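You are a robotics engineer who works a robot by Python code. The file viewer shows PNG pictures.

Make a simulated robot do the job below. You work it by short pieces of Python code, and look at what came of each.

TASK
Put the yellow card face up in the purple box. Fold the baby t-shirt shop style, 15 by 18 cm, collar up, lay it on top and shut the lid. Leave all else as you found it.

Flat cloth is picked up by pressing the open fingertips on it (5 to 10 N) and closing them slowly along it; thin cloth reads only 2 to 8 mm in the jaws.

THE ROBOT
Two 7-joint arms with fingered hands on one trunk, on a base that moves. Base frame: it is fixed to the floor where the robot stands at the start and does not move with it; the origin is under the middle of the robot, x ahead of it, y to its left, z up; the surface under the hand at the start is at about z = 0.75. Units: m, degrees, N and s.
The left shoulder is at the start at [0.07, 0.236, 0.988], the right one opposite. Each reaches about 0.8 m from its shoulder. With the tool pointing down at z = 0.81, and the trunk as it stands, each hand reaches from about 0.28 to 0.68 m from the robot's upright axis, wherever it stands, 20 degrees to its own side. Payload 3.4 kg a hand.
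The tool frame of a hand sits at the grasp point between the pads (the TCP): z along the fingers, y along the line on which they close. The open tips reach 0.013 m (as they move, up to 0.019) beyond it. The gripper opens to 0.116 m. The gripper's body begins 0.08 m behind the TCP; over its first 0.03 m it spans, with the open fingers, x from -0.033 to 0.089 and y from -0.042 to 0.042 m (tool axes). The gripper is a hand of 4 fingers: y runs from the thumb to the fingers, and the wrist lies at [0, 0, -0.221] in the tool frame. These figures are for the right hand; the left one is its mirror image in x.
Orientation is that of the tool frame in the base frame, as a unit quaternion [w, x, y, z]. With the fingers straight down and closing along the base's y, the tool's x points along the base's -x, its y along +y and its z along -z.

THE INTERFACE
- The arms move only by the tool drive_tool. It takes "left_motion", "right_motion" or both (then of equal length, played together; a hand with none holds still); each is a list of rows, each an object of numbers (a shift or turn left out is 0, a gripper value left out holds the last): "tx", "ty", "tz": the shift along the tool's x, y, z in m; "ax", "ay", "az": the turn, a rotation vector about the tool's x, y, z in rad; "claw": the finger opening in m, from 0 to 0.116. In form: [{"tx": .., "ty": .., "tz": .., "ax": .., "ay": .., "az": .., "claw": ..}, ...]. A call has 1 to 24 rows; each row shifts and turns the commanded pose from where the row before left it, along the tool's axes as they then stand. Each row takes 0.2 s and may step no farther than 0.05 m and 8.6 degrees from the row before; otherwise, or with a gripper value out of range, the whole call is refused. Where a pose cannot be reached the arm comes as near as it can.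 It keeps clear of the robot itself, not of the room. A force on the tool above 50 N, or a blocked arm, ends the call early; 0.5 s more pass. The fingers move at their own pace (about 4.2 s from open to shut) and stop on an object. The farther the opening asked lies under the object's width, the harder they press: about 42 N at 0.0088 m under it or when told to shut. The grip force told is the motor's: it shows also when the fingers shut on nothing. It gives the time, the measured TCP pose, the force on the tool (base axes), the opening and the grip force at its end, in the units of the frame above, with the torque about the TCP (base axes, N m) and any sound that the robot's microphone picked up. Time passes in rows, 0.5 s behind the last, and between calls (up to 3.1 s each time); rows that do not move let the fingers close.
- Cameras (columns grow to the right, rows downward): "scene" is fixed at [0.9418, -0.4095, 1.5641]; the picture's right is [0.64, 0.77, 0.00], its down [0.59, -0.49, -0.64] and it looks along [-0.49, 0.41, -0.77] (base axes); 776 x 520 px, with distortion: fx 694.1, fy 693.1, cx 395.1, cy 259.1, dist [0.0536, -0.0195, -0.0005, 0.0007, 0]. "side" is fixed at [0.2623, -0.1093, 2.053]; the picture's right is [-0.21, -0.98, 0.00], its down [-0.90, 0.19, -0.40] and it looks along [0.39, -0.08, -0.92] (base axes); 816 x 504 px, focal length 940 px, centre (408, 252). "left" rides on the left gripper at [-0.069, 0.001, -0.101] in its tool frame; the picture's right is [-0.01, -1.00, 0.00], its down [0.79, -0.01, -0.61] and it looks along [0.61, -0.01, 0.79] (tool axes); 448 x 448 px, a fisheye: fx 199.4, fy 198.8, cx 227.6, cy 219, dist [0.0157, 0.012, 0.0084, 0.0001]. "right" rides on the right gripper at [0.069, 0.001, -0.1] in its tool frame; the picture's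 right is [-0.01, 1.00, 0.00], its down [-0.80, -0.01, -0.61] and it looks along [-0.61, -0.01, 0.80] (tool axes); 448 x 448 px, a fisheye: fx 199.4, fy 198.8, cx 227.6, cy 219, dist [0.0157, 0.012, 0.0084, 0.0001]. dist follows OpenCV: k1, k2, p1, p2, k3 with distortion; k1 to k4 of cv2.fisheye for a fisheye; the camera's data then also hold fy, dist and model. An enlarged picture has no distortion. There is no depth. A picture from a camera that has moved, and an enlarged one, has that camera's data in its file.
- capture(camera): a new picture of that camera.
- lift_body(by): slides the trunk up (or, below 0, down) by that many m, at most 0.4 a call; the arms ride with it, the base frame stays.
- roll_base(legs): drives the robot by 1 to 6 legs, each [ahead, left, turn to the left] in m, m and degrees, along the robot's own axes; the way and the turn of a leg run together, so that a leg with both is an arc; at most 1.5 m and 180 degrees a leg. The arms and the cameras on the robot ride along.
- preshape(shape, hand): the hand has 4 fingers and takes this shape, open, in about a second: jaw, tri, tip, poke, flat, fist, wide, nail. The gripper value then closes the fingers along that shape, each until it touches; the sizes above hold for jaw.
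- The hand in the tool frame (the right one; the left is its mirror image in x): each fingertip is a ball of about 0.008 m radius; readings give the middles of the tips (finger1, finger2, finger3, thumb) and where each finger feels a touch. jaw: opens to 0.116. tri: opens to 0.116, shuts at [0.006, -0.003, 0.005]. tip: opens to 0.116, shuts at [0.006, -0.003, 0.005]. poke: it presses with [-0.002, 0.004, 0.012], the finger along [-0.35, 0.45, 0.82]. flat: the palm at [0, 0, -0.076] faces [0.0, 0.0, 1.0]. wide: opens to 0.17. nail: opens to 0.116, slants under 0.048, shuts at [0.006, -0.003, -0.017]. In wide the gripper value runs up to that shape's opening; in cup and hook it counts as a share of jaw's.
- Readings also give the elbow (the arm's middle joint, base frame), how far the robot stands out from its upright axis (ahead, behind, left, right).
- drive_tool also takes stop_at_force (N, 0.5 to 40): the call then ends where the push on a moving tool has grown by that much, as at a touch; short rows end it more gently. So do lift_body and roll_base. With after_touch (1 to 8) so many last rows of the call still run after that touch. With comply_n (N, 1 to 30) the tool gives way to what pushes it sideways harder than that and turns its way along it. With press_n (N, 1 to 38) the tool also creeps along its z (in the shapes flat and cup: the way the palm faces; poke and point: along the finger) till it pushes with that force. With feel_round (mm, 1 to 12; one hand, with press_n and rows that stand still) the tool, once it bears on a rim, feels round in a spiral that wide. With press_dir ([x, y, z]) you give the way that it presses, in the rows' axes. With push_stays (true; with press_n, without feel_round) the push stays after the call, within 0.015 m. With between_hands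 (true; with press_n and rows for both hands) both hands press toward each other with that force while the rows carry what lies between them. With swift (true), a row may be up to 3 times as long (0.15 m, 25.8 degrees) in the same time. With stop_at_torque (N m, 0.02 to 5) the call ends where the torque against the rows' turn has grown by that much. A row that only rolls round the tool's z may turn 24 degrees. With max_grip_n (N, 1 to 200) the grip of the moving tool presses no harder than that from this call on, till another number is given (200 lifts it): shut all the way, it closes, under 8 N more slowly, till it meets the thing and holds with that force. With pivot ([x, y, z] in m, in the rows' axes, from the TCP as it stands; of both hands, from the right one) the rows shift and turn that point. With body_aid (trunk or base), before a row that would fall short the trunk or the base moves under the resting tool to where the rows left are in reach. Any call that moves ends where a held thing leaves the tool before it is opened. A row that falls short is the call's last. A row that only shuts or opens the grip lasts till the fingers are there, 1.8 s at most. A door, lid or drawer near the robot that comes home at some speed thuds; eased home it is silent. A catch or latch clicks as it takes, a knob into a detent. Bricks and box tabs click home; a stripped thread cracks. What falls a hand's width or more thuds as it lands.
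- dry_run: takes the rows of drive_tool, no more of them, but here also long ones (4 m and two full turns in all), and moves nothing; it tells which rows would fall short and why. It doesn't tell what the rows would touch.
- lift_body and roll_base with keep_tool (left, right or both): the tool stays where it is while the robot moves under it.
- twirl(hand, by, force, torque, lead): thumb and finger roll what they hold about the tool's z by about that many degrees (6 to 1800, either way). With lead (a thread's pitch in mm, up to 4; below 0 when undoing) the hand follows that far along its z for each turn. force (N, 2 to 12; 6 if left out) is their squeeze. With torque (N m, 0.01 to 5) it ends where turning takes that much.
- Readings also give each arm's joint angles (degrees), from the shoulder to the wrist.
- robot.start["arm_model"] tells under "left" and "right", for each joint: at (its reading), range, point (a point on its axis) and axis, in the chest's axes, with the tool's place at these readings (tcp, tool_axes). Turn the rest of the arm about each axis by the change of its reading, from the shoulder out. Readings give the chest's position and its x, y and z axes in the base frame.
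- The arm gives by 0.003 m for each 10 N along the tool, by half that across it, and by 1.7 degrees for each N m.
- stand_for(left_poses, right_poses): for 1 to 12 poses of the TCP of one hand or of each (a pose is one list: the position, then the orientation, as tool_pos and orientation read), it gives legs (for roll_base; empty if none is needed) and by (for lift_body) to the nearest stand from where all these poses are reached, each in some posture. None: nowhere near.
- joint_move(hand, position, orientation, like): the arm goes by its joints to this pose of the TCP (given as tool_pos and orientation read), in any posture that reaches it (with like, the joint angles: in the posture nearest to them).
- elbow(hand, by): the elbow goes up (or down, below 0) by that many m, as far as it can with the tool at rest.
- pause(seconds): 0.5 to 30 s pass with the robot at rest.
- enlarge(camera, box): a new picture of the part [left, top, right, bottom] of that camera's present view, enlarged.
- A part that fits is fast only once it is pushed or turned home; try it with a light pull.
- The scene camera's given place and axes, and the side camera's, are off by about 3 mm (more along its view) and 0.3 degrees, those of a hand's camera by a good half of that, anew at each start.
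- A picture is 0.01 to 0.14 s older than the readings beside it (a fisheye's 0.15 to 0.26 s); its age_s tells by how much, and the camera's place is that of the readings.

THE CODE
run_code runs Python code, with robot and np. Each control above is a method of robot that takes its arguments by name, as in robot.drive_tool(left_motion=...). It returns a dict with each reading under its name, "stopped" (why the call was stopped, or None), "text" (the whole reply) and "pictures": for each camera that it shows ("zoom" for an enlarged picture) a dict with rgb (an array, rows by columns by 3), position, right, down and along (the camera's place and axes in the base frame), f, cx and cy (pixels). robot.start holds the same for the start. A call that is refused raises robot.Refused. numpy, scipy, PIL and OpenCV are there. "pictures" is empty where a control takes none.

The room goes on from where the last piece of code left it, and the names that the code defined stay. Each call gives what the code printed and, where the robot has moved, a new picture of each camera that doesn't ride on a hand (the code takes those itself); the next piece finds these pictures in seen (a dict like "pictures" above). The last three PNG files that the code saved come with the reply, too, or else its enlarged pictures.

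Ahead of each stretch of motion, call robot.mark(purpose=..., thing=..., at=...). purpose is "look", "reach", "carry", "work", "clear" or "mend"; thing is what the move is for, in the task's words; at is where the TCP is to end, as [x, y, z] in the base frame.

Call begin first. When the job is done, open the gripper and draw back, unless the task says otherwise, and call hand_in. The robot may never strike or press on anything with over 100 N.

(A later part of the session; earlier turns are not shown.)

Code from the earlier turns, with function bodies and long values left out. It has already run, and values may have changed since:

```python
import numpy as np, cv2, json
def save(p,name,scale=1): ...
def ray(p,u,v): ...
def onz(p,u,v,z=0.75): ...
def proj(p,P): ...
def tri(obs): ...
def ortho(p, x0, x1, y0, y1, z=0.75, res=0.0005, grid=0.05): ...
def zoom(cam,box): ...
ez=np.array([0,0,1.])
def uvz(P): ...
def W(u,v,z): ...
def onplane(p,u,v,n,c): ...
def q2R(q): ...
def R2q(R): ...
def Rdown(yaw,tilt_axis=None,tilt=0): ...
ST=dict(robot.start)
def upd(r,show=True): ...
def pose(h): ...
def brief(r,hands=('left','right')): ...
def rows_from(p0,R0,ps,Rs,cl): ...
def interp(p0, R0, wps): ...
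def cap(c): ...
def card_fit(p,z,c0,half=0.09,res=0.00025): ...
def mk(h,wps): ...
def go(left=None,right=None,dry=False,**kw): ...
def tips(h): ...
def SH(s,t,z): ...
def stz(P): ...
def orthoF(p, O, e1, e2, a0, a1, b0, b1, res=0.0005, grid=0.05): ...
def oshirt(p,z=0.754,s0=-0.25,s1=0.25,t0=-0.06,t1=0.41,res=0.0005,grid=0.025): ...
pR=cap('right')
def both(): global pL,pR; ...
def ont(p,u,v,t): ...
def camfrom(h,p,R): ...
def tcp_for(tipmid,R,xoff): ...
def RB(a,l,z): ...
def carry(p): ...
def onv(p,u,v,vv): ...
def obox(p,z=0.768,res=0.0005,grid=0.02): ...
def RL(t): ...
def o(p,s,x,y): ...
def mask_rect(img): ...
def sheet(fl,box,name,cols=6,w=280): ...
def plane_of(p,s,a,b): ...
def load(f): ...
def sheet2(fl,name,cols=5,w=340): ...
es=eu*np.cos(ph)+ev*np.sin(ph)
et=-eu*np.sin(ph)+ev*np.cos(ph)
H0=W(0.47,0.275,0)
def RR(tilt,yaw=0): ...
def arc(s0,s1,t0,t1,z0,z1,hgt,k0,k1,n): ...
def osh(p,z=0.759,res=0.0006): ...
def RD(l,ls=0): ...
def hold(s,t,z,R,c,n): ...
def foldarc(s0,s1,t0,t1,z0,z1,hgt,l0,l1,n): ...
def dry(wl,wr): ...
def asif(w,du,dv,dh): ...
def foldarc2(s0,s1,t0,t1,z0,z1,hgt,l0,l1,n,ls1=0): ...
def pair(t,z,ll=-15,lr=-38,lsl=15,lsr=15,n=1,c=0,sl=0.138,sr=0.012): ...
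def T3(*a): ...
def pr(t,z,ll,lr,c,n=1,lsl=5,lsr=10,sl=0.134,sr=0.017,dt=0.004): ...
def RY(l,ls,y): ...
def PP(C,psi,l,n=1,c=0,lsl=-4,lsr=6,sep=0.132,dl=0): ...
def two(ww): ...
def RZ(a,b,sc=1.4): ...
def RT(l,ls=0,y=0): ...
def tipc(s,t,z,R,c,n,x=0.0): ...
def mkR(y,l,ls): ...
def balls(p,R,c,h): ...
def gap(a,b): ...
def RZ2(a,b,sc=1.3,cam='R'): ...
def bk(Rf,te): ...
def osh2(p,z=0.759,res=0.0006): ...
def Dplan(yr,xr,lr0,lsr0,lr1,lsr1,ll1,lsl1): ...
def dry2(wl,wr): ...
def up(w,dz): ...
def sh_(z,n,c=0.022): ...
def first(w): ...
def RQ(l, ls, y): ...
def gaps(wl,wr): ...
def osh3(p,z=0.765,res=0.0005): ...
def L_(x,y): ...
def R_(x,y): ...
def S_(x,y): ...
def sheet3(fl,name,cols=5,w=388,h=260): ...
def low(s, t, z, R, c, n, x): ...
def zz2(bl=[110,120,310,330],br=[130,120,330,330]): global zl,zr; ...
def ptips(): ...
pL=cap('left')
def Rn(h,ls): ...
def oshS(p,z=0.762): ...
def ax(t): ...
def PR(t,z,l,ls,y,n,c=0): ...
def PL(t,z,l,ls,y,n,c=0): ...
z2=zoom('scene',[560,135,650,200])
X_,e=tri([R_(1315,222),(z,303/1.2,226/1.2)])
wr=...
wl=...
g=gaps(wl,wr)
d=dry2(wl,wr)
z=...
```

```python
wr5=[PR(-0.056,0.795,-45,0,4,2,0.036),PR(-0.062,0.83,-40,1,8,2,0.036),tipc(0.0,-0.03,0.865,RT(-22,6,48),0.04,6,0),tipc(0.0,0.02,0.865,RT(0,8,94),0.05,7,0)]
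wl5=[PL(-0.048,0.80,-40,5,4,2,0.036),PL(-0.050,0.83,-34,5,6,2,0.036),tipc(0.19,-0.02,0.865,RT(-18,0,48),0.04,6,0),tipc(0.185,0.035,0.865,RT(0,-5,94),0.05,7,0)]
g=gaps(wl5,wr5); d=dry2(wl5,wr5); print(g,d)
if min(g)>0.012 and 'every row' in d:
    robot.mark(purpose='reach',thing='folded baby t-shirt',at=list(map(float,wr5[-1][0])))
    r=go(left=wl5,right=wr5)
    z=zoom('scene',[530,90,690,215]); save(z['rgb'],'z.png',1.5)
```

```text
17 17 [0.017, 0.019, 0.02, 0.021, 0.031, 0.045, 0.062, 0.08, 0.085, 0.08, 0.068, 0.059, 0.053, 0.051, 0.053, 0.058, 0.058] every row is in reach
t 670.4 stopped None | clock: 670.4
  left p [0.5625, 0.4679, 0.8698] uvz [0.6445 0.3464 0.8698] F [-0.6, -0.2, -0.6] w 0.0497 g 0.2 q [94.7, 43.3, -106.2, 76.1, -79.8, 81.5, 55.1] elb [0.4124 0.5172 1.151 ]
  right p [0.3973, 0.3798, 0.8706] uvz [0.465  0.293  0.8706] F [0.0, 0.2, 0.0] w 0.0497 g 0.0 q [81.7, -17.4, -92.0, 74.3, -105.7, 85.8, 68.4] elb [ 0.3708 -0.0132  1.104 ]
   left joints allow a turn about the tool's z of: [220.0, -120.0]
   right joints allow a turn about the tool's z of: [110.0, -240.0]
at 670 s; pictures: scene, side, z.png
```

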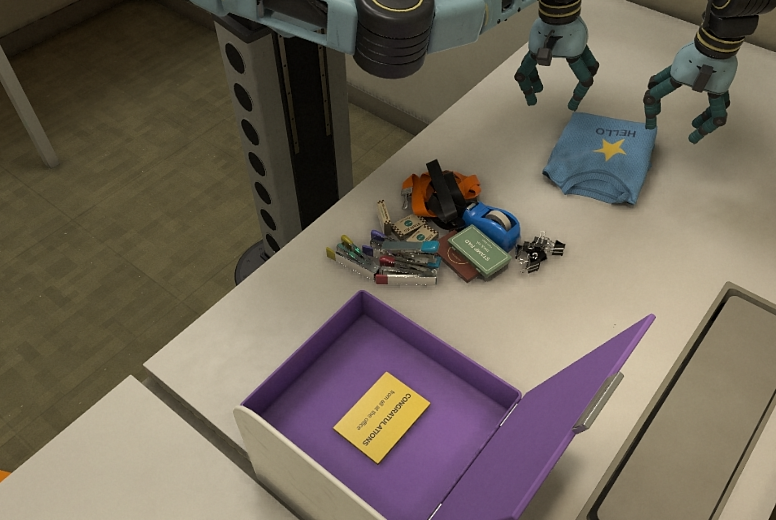

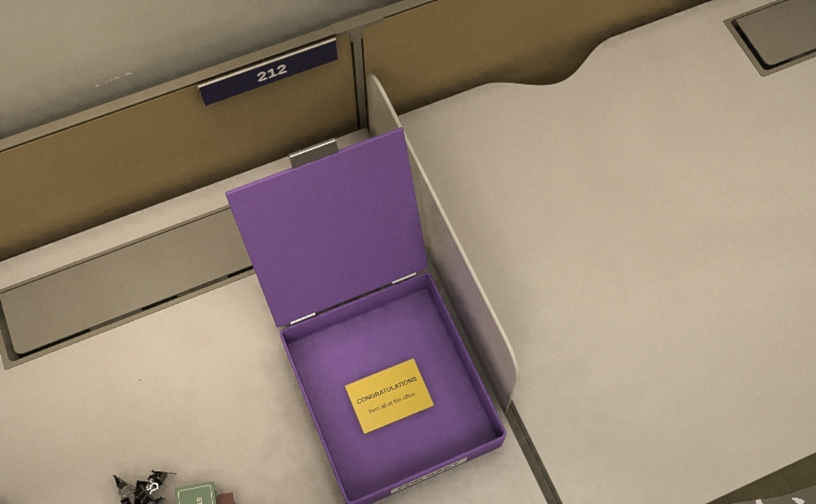

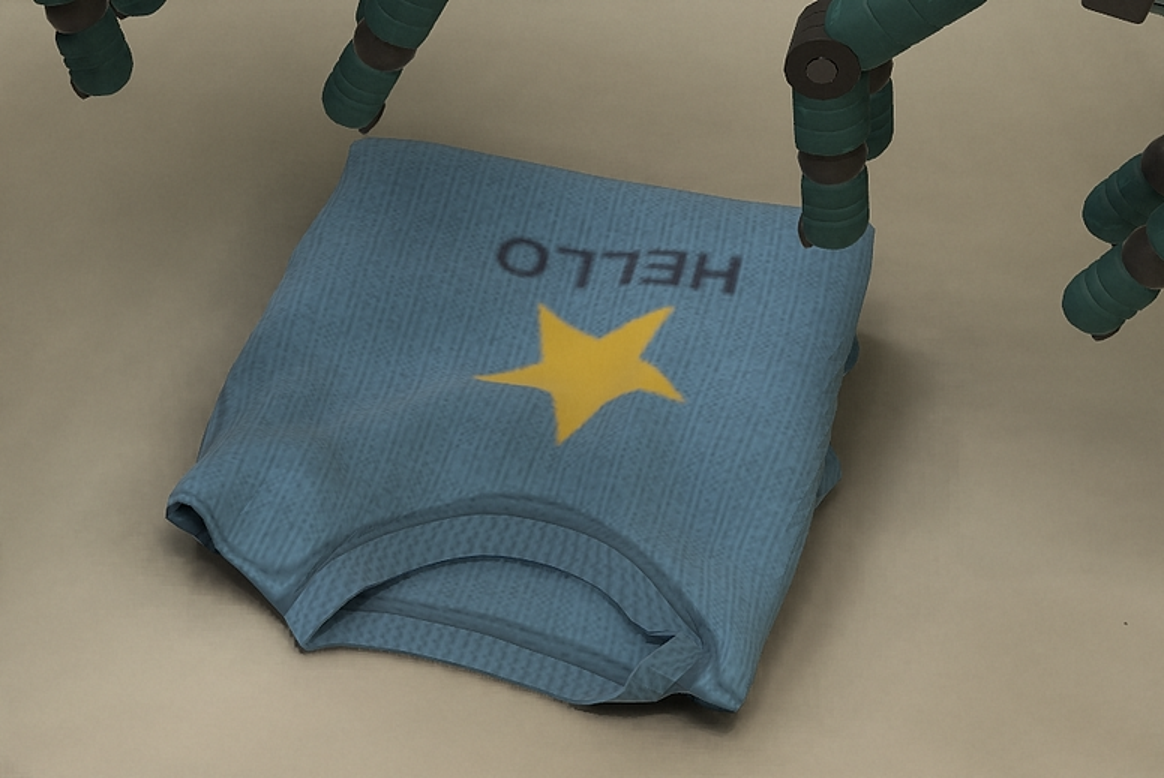

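```python
both()
def osh3(p,z=0.765,res=0.0005): return orthoF(p,H0+ez*z,es,et,-0.03,0.23,-0.09,0.17,res,0.025)
save(np.hstack([osh3(pL),osh3(pR),osh3(z)]),'o.png',1.1)
zl=zoom('left',[60,35,260,235]); zr=zoom('right',[70,45,270,245])
save(np.hstack([zl['rgb'],zr['rgb']]),'zz.png',1.8)
```

```text
at 670 s; pictures: lr.png, o.png, zz.png
```

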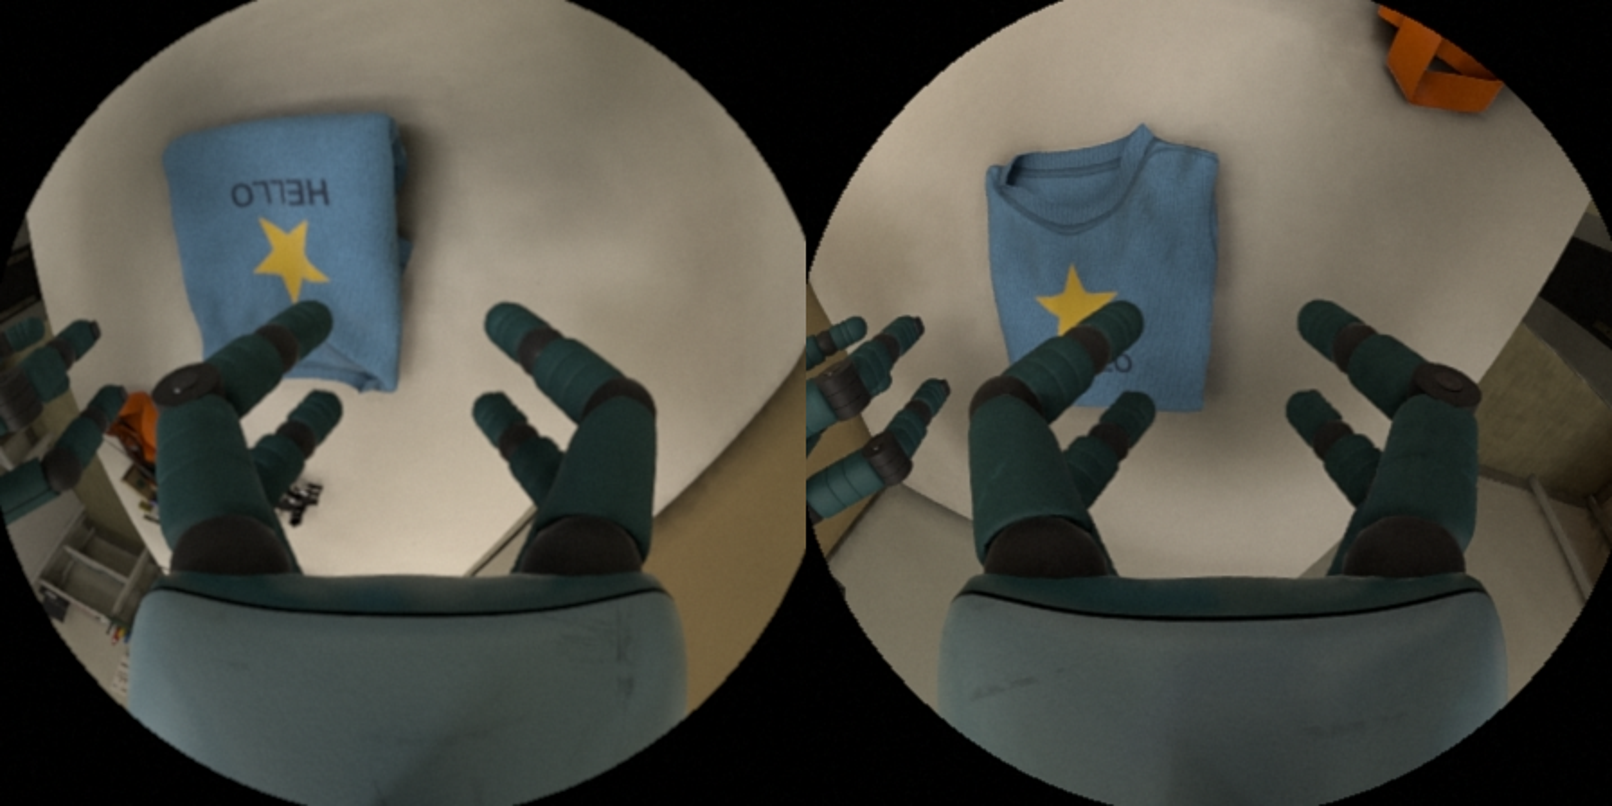

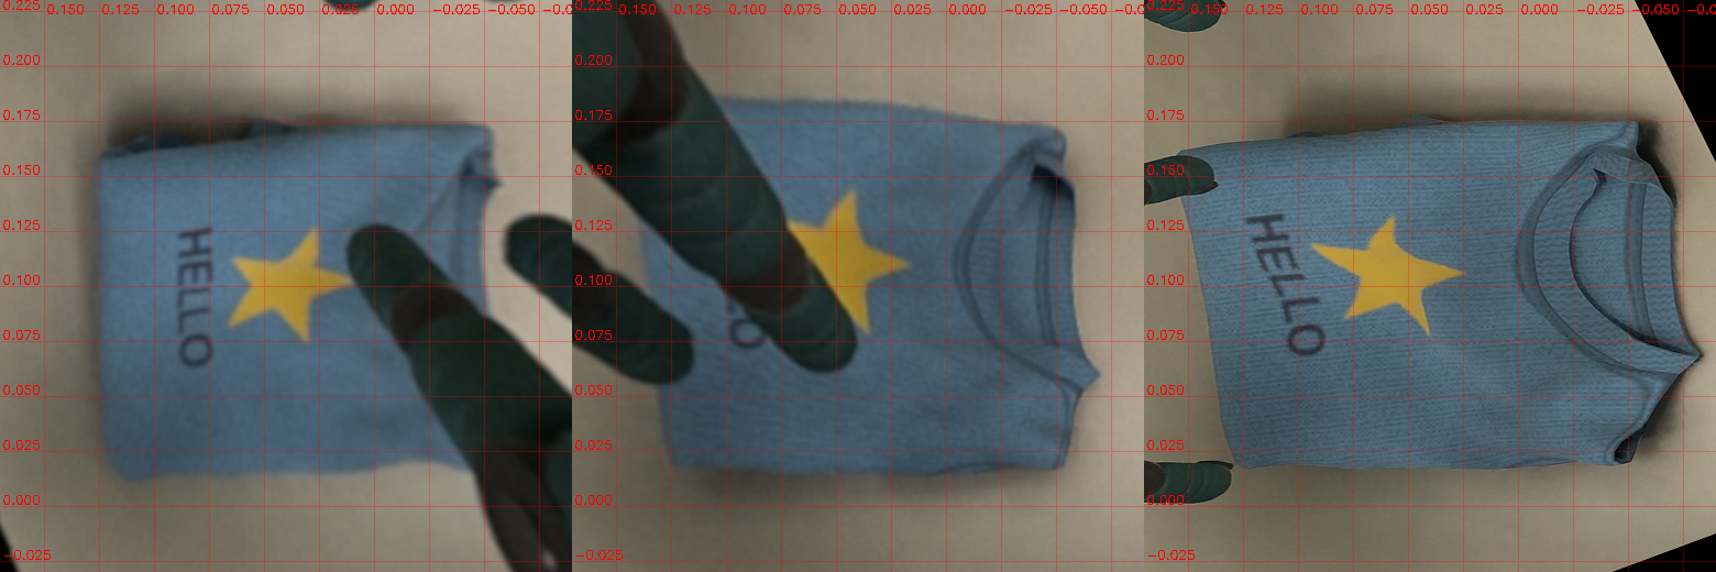

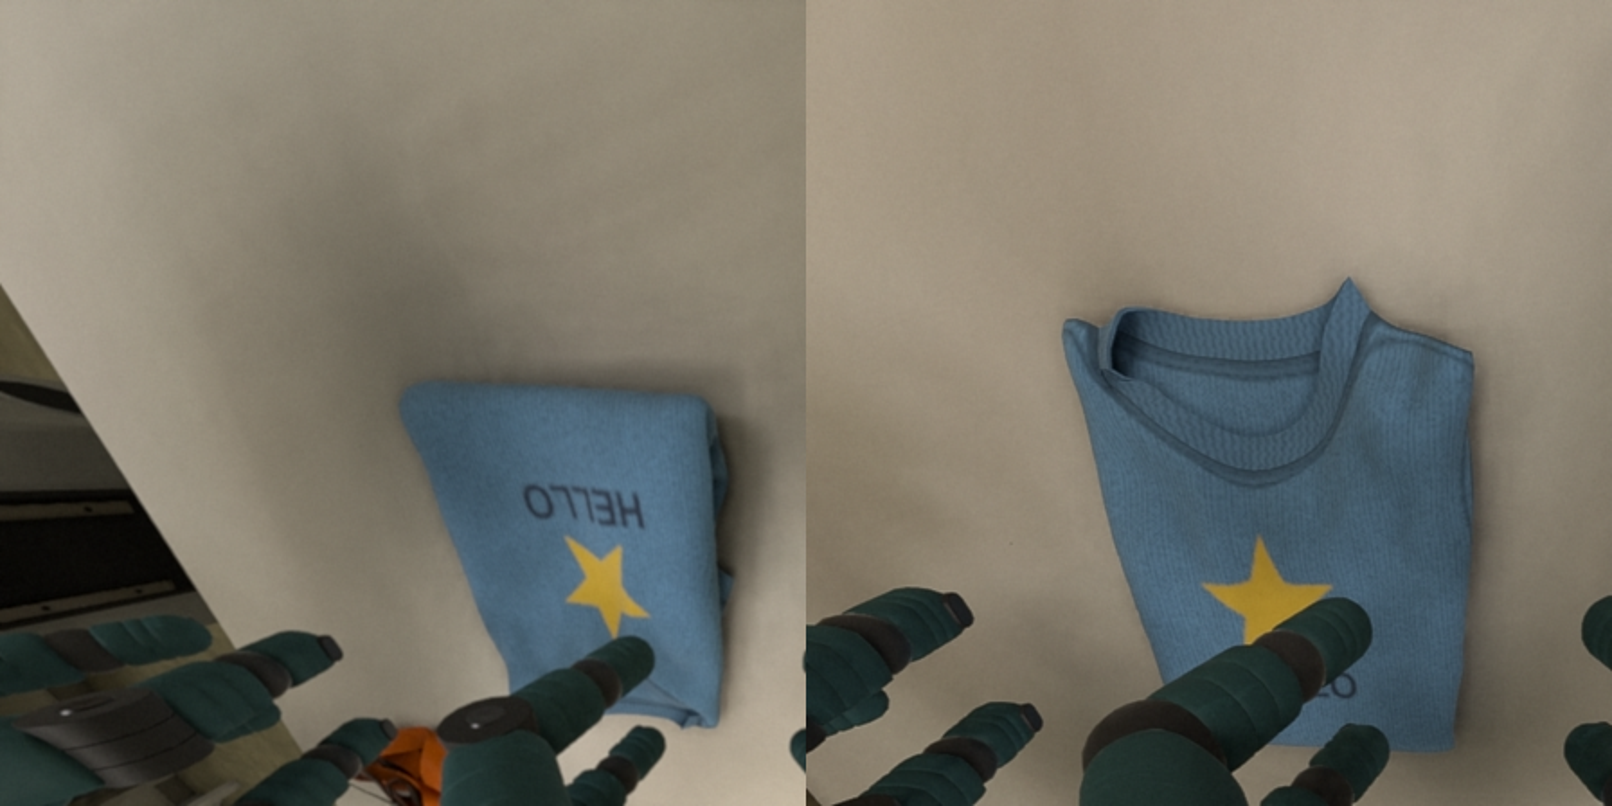

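```python
def S_(x,y): return (z,x/1.5,y/1.5)
pts={'collar near':[R_(1349,278),S_(303,650)],'sh near':[R_(1473,352),S_(168,503)],'sh far':[R_(1066,320),S_(738,711),L_(716,725)],
'star top':[R_(1259,535),S_(558,445),L_(613,640)],'star near':[R_(1335,586),S_(473,378),L_(565,601)],'star far':[R_(1202,584),S_(685,402),L_(650,617)],
'star bl':[L_(565,535),S_(539,303)],'star br':[L_(623,544),S_(675,306)],'H':[L_(641,493),S_(740,256)],'fold near':[R_(1454,748),S_(352,142),L_(401,402)],'fold far':[L_(708,403),S_(874,229)],'bulge':[L_(734,577),S_(840,470)]}
for k,v in pts.items():
    X_,e=tri(v); print(k,stz(X_),e)
def tipw(s,t,z_,R,c,n,y):
    # waypoint given by the middle of the two tips on side y (+1 fingers, -1 thumb side)
    return (SH(s,t,z_)-R@np.array([0,y*(0.008+c/2),0.005]),R,c,n)
wr=[tipw(0.061,0.018,0.81,RY(0,11,2),0.044,3,-1),tipw(0.061,0.018,0.775,RY(0,11,2),0.044,3,-1)]
wl=[tipw(0.131,0.022,0.81,RY(0,-11,2),0.046,3,1),tipw(0.131,0.022,0.775,RY(0,-11,2),0.046,3,1)]
print(gaps(wl,wr),dry2(wl,wr))
```

```text
collar near [ 0.0654 -0.0704  0.7523] [0.0017, 0.0017]
sh near [ 0.0184 -0.0523  0.7706] [0.0021, 0.0021]
sh far [ 0.1732 -0.0529  0.7619] [0.0022, 0.0026, 0.0006]
star top [0.1057 0.0131 0.7738] [0.0017, 0.0015, 0.001]
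star near [0.0768 0.0333 0.7699] [0.0026, 0.0019, 0.0016]
star far [0.1325 0.034  0.7828] [0.0021, 0.0014, 0.0015]
star bl [0.0867 0.0681 0.7737] [0.0002, 0.0002]
star br [0.1218 0.0687 0.7854] [0.0003, 0.0003]
H [0.1333 0.0909 0.7902] [0.001, 0.001]
fold near [0.0175 0.1165 0.7709] [0.0025, 0.0008, 0.0022]
fold far [0.1627 0.1223 0.788 ] [0.0002, 0.0002]
bulge [0.1771 0.0533 0.761 ] [0.0, 0.0]
6 6 [0.045, 0.029, 0.013, 0.013, 0.013, 0.013] every row is in reach
at 670 s; pictures: scene, side
```

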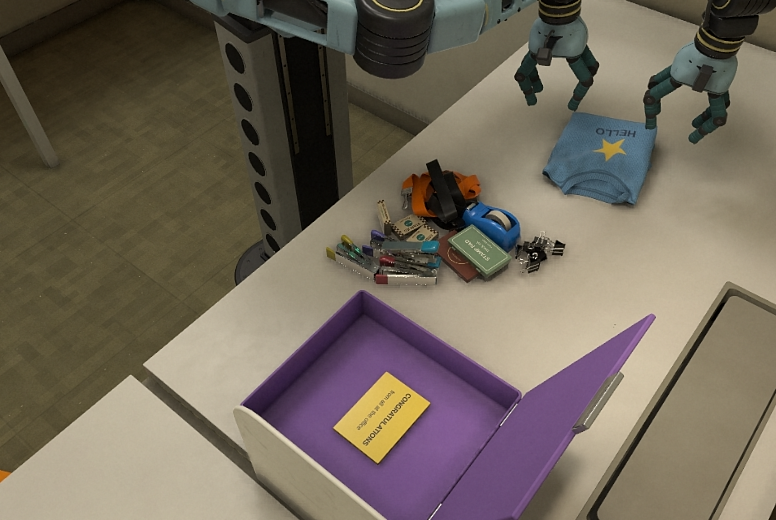

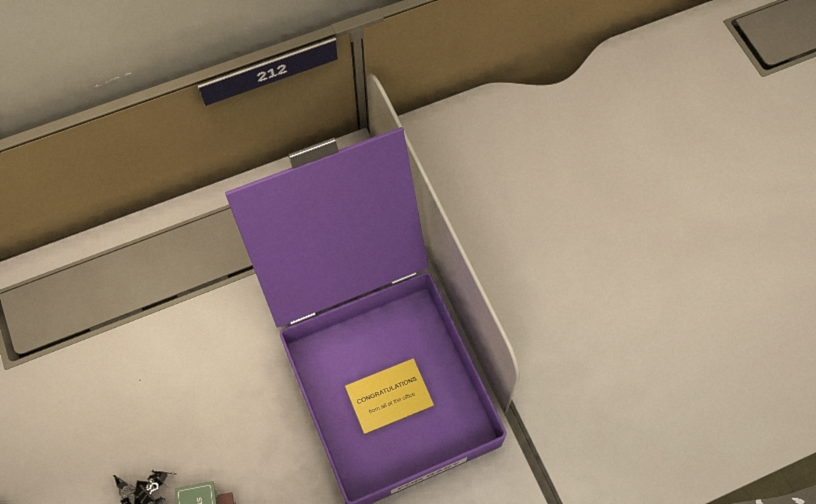

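```python
wr=[tipw(0.060,0.019,0.80,RY(0,11,2),0.044,3,-1),tipw(0.060,0.019,0.773,RY(0,11,2),0.044,3,-1)]
wl=[tipw(0.135,0.023,0.80,RY(0,-11,2),0.046,3,1),tipw(0.135,0.023,0.773,RY(0,-11,2),0.046,3,1)]
g=gaps(wl,wr); d=dry2(wl,wr); print(g,d)
if min(g)>0.012 and 'every row' in d:
    robot.mark(purpose='reach',thing='folded baby t-shirt',at=list(map(float,wr[-1][0])))
    r=go(left=wl,right=wr,stop_at_force=6)
    ptips()
    z=zoom('scene',[520,80,700,220]); save(z['rgb'],'z.png',1.4)
```

```text
6 6 [0.047, 0.033, 0.018, 0.018, 0.018, 0.018] every row is in reach
t 675.2 stopped None | clock: 675.2
  left p [0.5497, 0.4507, 0.7718] uvz [0.6285 0.3321 0.7718] F [-0.9, 1.0, 0.2] w 0.0464 g 0.0 q [82.5, 36.6, -106.8, 65.6, -78.3, 75.3, 48.7] elb [0.4239 0.4883 1.103 ]
  right p [0.4255, 0.3903, 0.7726] uvz [0.4948 0.2976 0.7726] F [0.6, 0.9, 0.1] w 0.0425 g 0.1 q [72.1, -21.2, -101.3, 60.2, -112.5, 72.8, 64.8] elb [0.3542 0.0055 1.061 ]
   left joints allow a turn about the tool's z of: [220.0, -120.0]
   right joints allow a turn about the tool's z of: [110.0, -150.0]
left [array([0.1352, 0.0404, 0.7724]), array([0.1366, 0.0028, 0.7728]), array([0.1974, 0.005 , 0.7623]), array([0.1959, 0.0429, 0.7622])]
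right [array([ 0.0016, -0.0028,  0.7625]), array([-0.0007,  0.0355,  0.7623]), array([0.0573, 0.0371, 0.773 ]), array([ 0.0604, -0.0006,  0.772 ])]
at 675 s; pictures: scene, side, z.png
```

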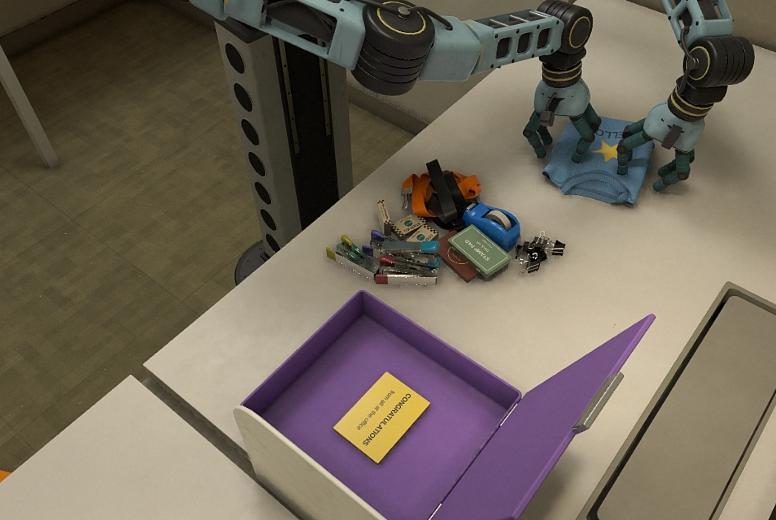

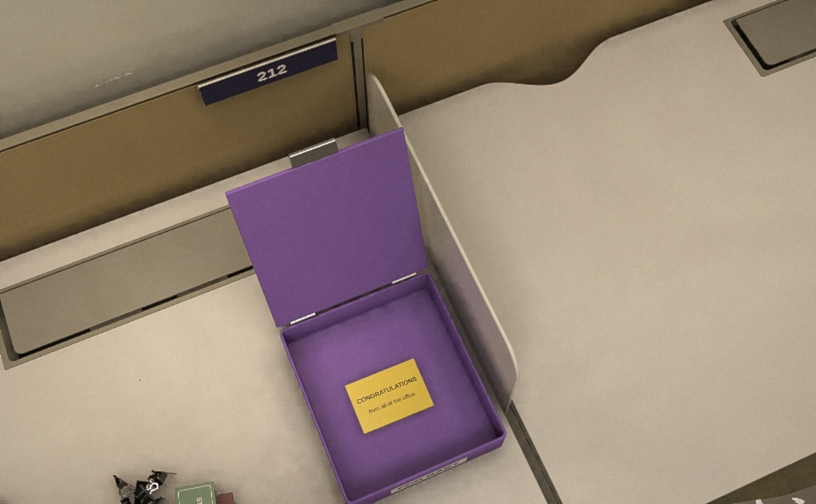

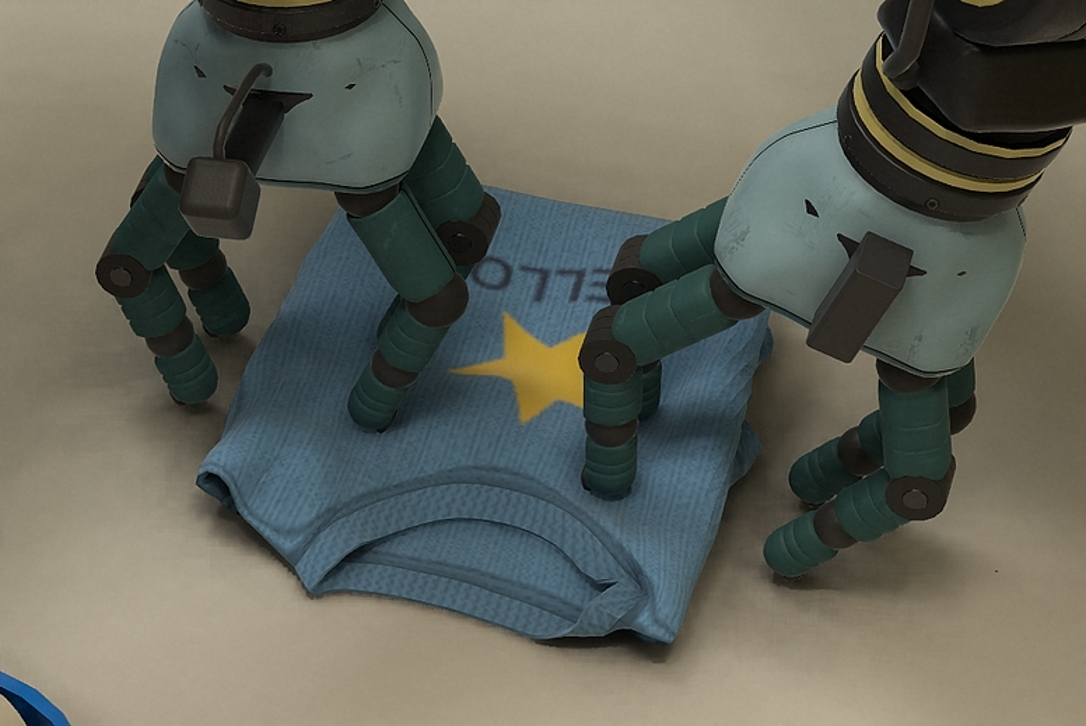

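```python
zz2([110,100,340,330],[110,100,340,330])
```

```text
at 675 s; pictures: zz.png
```

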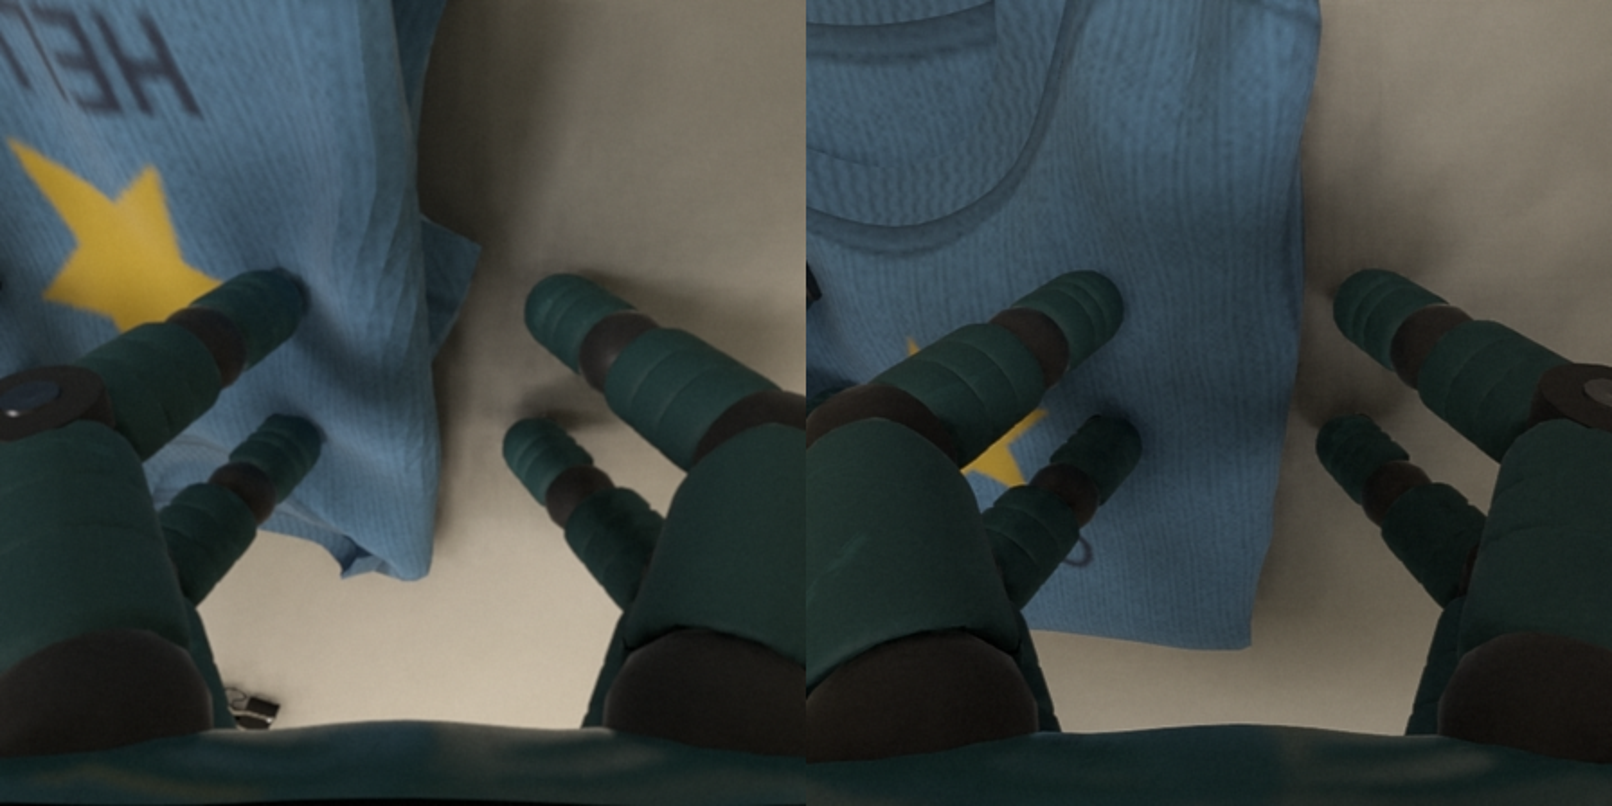

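```python
ptips()
zoom('scene',[520,80,700,220])
both()
```

```text
left [array([0.1352, 0.0404, 0.7724]), array([0.1366, 0.0028, 0.7728]), array([0.1974, 0.005 , 0.7623]), array([0.1959, 0.0429, 0.7622])]
right [array([ 0.0016, -0.0028,  0.7625]), array([-0.0007,  0.0355,  0.7623]), array([0.0573, 0.0371, 0.773 ]), array([ 0.0604, -0.0006,  0.772 ])]
at 675 s; pictures: lr.png
```

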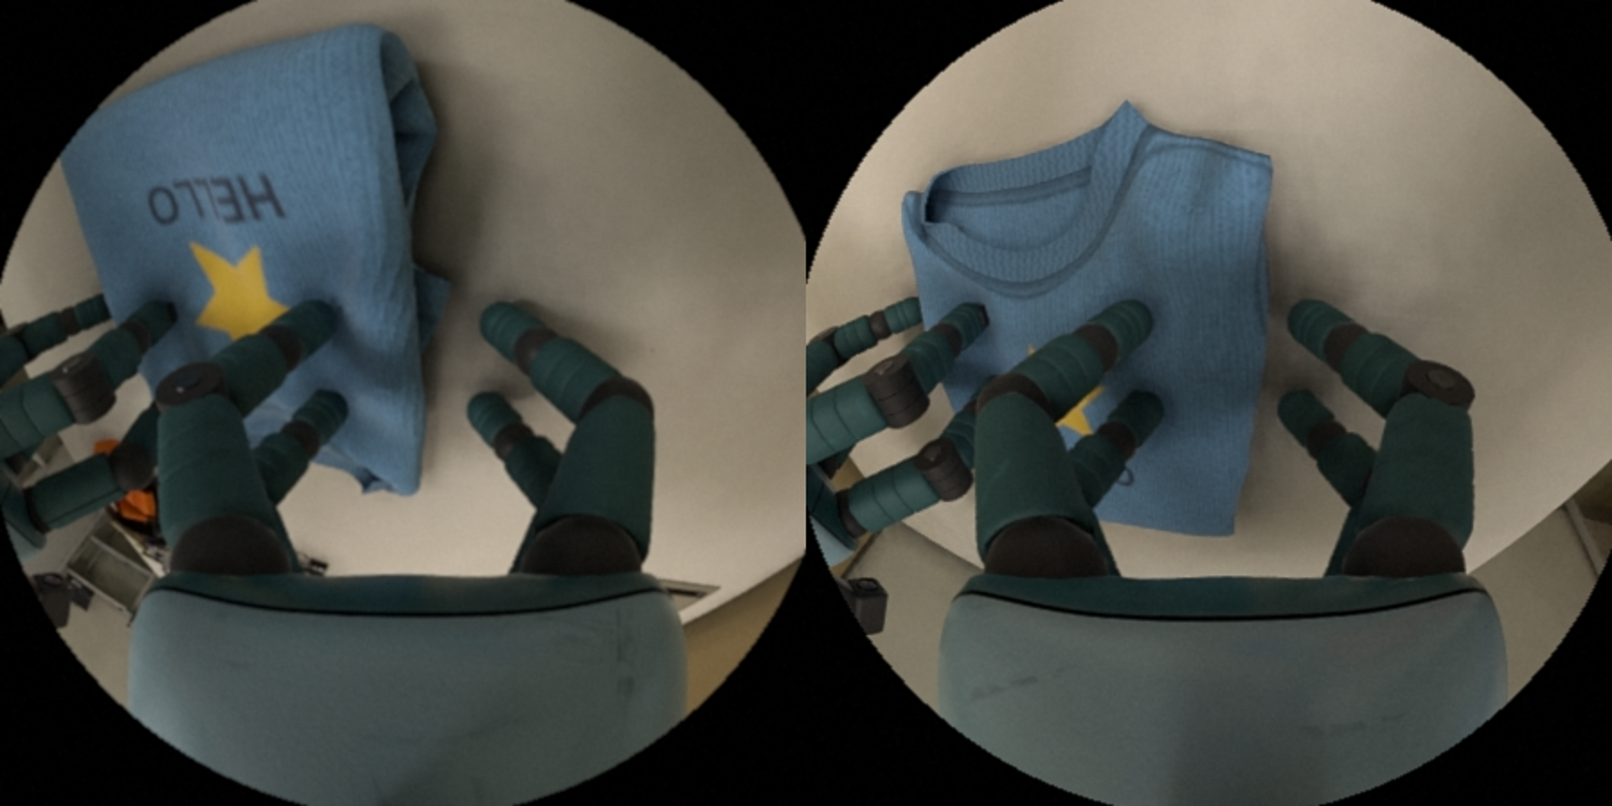

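```python
cap('scene'); cap('side'); zoom('scene',[520,80,700,220])
print(ST['robot x, y, heading'])
```

```text
[0.0416, 0.1701, 3.5]
at 675 s; pictures: 1155_zoom.png
```

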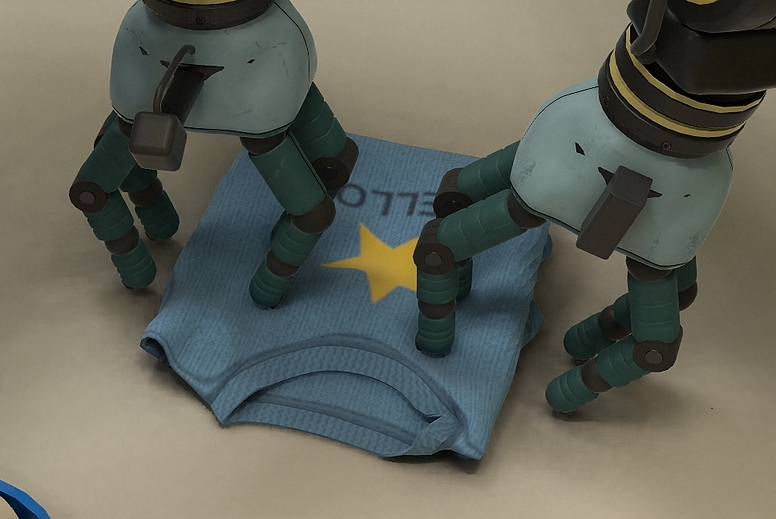

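```python
wr=[tipw(0.060,0.021,0.7705,RY(0,11,2),0.044,2,-1)]; wl=[tipw(0.135,0.025,0.7705,RY(0,-11,2),0.046,2,1)]
for k in range(1,7):
    ln=11+5*k/6
    wr.append(tipw(0.060,0.021,0.7700,RY(0,ln,2),0.044-0.004*k,1,-1))
    wl.append(tipw(0.135,0.025,0.7700,RY(0,-ln,2),0.046-0.0042*k,1,1))
print(gaps(wl,wr)); print(dry(wl,wr))
robot.mark(purpose='reach',thing='folded baby t-shirt',at=[float(x) for x in wr[-1][0]])
r=go(left=wl,right=wr,press_n=5,max_grip_n=25)
ptips()
```

```text
[0.018, 0.018, 0.018, 0.018, 0.018, 0.018, 0.018, 0.018]
every row is in reach
t 677.6 stopped None | clock: 677.6
  left p [0.5372, 0.447, 0.7678] uvz [0.6155 0.3309 0.7678] F [-0.3, 0.8, 1.1] w 0.0151 g 2.9 q [80.7, 35.3, -105.7, 61.8, -74.8, 78.5, 45.6] elb [0.4248 0.483  1.095 ]
  right p [0.436, 0.3977, 0.7684] uvz [0.5065 0.3028 0.7684] F [-2.3, -0.1, 10.8] w 0.0191 g 0.0 q [72.1, -21.7, -103.5, 60.1, -116.7, 69.4, 67.7] elb [0.3536 0.0077 1.06  ]
   right_touch: [[0.0182, 0.0181, 0.0142], -, -, -]
   left joints allow a turn about the tool's z of: [210.0, -130.0]
   right joints allow a turn about the tool's z of: [90.0, -40.0]
left [array([0.1436, 0.0425, 0.7685]), array([0.1443, 0.0053, 0.7684]), array([0.1646, 0.0058, 0.7632]), array([0.1642, 0.0443, 0.7619])]
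right [array([ 0.0276, -0.0001,  0.7588]), array([0.0259, 0.0375, 0.7604]), array([0.0624, 0.0397, 0.768 ]), array([0.0634, 0.0015, 0.7683])]
at 678 s; pictures: scene, side
```

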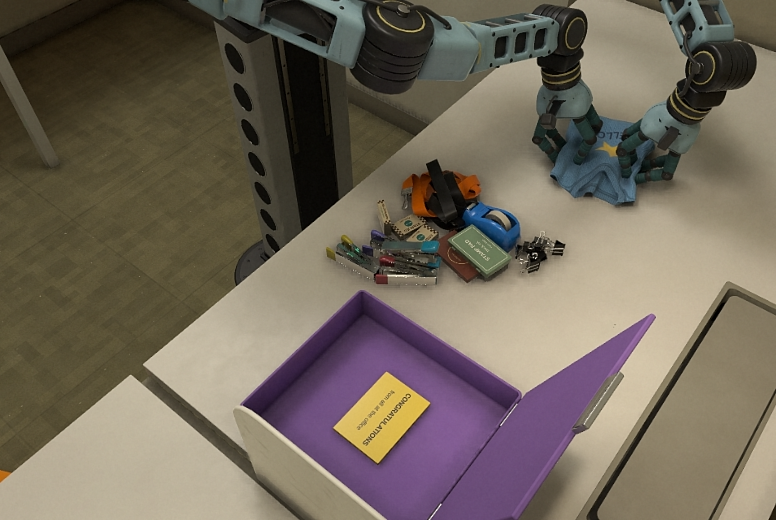

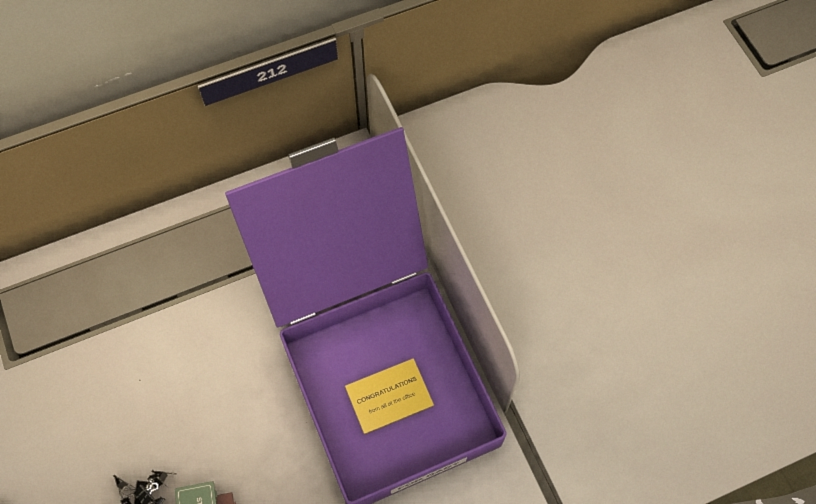

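```python
both(); save(zoom('scene',[520,80,700,220])['rgb'],'z1.png') if False else None
z=zoom('scene',[520,80,700,220])
from PIL import Image
Image.fromarray(z['rgb']).save('z1.png')
```

```text
at 678 s; pictures: lr.png, z1.png
```

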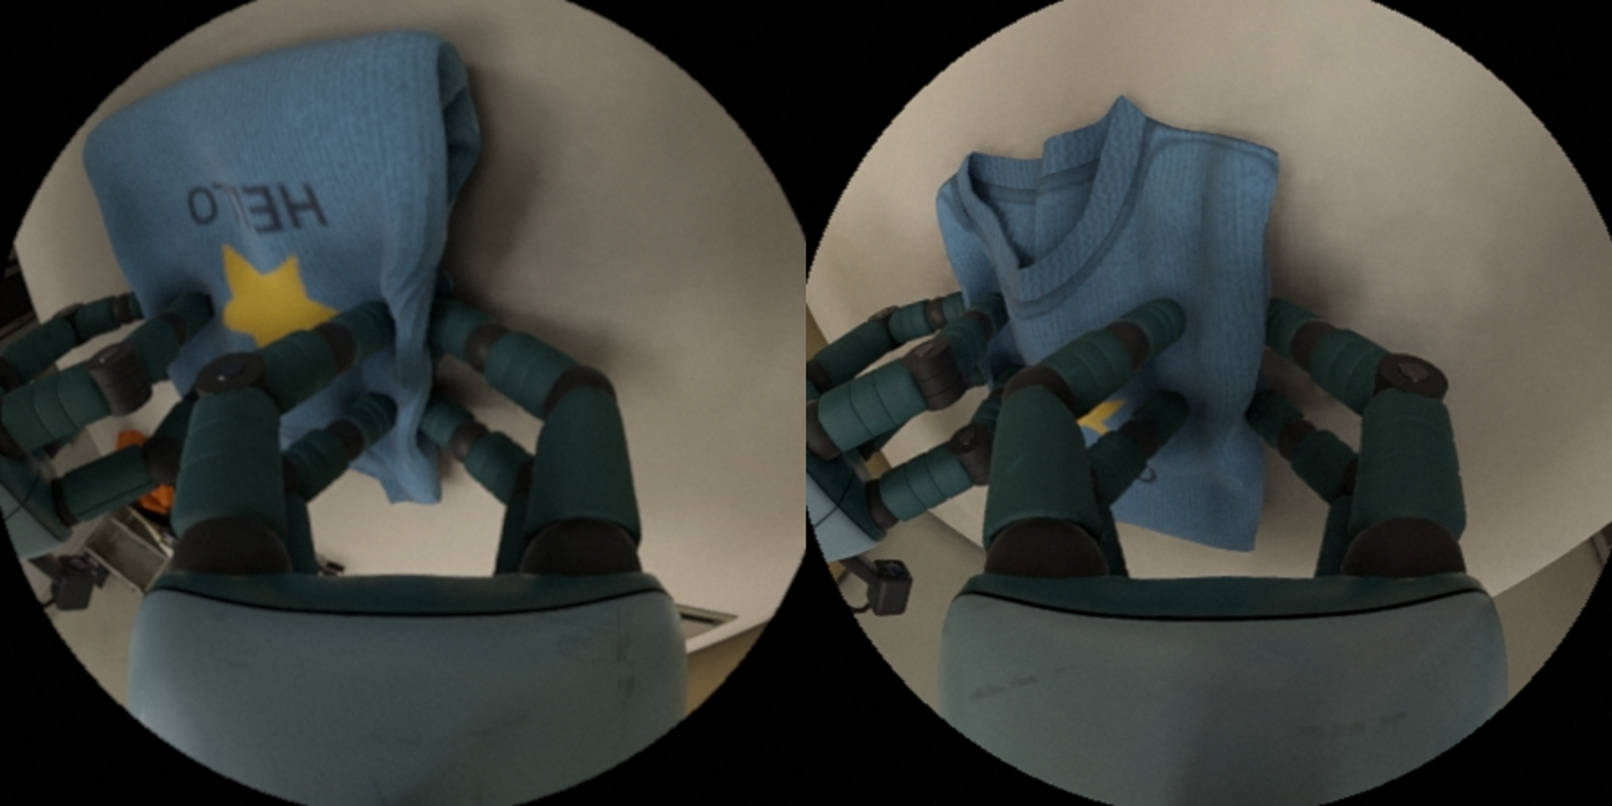

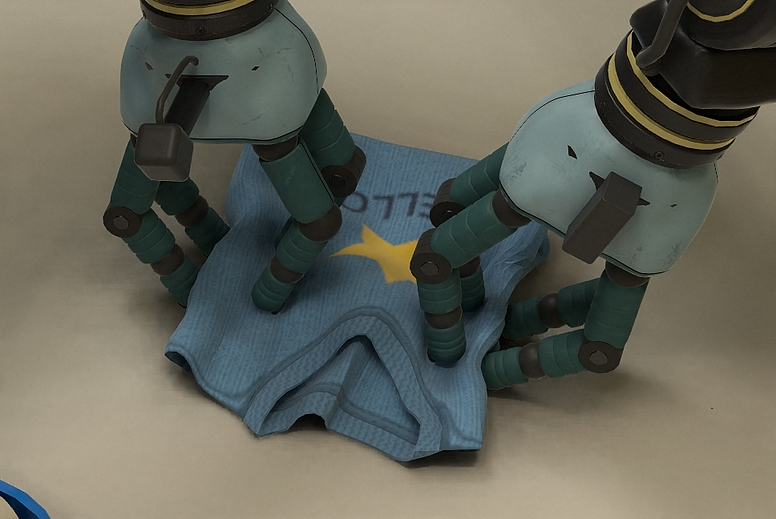

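```python
r=brief(robot.pause(seconds=0.5)); ptips()
print(r['text'])
```

```text
t 678.6 stopped None | clock: 678.6
  left p [0.5375, 0.4469, 0.7679] uvz [0.6158 0.3308 0.7679] F [-0.5, 1.2, 1.6] w 0.0137 g 0.8 q [80.7, 35.2, -105.7, 61.8, -74.8, 78.5, 45.5] elb [0.4248 0.483  1.095 ]
  right p [0.4366, 0.3979, 0.7689] uvz [0.5072 0.3029 0.7689] F [-1.2, 0.6, 11.7] w 0.0202 g 0.1 q [72.1, -21.7, -103.4, 60.1, -116.7, 69.4, 67.6] elb [0.3536 0.0077 1.06  ]
   right_touch: [[0.0189, 0.0194, 0.0142], -, -, -]
left [array([0.1426, 0.0431, 0.7681]), array([0.1423, 0.0044, 0.7674]), array([0.1659, 0.006 , 0.7603]), array([0.1663, 0.0439, 0.7603])]
right [array([0.0266, 0.0003, 0.7589]), array([0.0268, 0.0384, 0.7603]), array([0.0602, 0.0396, 0.7691]), array([0.0611, 0.0014, 0.7695])]
clock: 678.6
left_tool_pos: [0.5375, 0.4469, 0.7679]
left_orientation: [0.115, 0.838, -0.529, -0.074]
left_wrist_force: [-0.5, 1.2, 1.6]
left_mean force: [-0.44, 1.16, 1.45]
left_wrist_torque: [-0.14, -0.15, 0.05]
left_width: 0.0137
left_finger_force: 0.8
left_shape: jaw
left_fingertips: [[-0.0193, 0.0106, 0.0028], [0.0194, 0.012, 0.0038], [0.0186, -0.0127, 0.0043], [-0.0192, -0.0143, 0.0039]]
left_joint angles: [80.7, 35.2, -105.7, 61.8, -74.8, 78.5, 45.5]
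left_elbow: [0.32, 0.558, 1.095]
right_tool_pos: [0.4366, 0.3979, 0.7689]
right_orientation: [-0.118, 0.837, -0.529, 0.074]
right_wrist_force: [-1.2, 0.6, 11.7]
right_mean force: [-1.23, 0.71, 11.41]
right_wrist_torque: [-0.09, 0.08, 0.01]
right_width: 0.0202
right_finger_force: 0.1
right_shape: jaw
right_fingertips: [[0.0187, 0.0183, 0.0051], [-0.0194, 0.0165, 0.0042], [-0.0195, -0.018, 0.005], [0.0188, -0.0178, 0.0045]]
right_touch: [[0.0189, 0.0194, 0.0142], -, -, -]
right_joint angles: [72.1, -21.7, -103.4, 60.1, -116.7, 69.4, 67.6]
right_elbow: [0.345, 0.078, 1.06]
trunk travel left (down, up): [-0.648, 0.292]
robot x, y, heading: [0.0416, 0.1701, 3.5]
stands out: [0.62, 0.26, 0.44, 0.3]
chest position: [0.0407, 0.1693, 1.1415]
chest axes: [[0.9981, 0.0614, -0.0017], [-0.0614, 0.9981, -0.0009], [0.0017, 0.001, 1.0]]
at 679 s; pictures: scene, side
```

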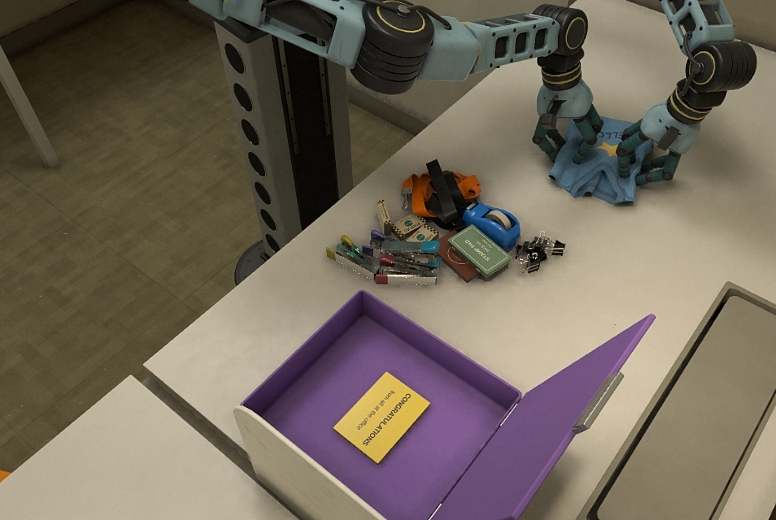

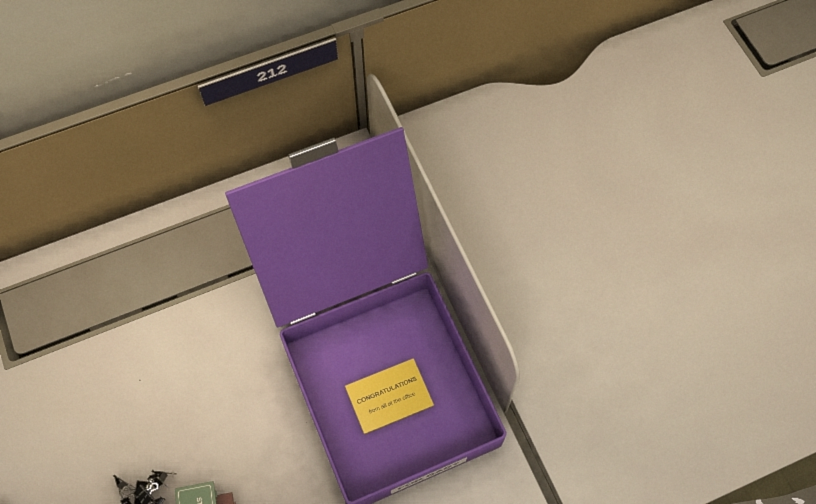

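```python
CMD={}
wr=[];wl=[]
for k,(cr,cl) in enumerate([(0.016,0.010),(0.012,0.006),(0.008,0.0),(0.004,0.0),(0.0,0.0),(0.0,0.0),(0.0,0.0)]):
    f=min(1,(k+1)/4)
    a=tipw(0.0595,0.021,0.7685,RY(0,16+4*f,2),max(cr,0.006),1,-1); wr.append((a[0],a[1],cr,1))
    b=tipw(0.142,0.024,0.767,RY(0,-16-2*f,2),max(cl,0.006),1,1); wl.append((b[0],b[1],cl,1))
print(gaps(wl,wr)); print(dry(wl,wr))
robot.mark(purpose='reach',thing='folded baby t-shirt',at=[float(x) for x in wr[-1][0]])
r=go(left=wl,right=wr,press_n=6,max_grip_n=25)
ptips()
```

```text
[0.024, 0.024, 0.027, 0.029, 0.03, 0.03, 0.03]
every row is in reach
t 681.3 stopped None | clock: 681.3
  left p [0.536, 0.4466, 0.7659] uvz [0.6143 0.3308 0.7659] F [0.5, 0.7, 5.5] w 0.0112 g 25.0 q [79.7, 33.4, -105.2, 57.7, -73.1, 80.8, 43.2] elb [0.4271 0.4744 1.091 ]
  right p [0.4412, 0.4006, 0.7647] uvz [0.5122 0.3046 0.7647] F [-0.4, 0.4, 6.3] w 0.0148 g 25.1 q [72.1, -21.2, -105.4, 62.0, -120.7, 67.1, 71.4] elb [0.354  0.0045 1.059 ]
   left joints allow a turn about the tool's z of: [210.0, -130.0]
   right joints allow a turn about the tool's z of: [100.0, -50.0]
left [array([0.1438, 0.0427, 0.7668]), array([0.1442, 0.0055, 0.7652]), array([0.1611, 0.0059, 0.761 ]), array([0.1596, 0.0438, 0.7614])]
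right [array([0.042 , 0.001 , 0.7612]), array([0.0394, 0.0388, 0.7599]), array([0.057 , 0.04  , 0.7662]), array([0.0578, 0.0028, 0.7663])]
at 681 s; pictures: scene, side
```

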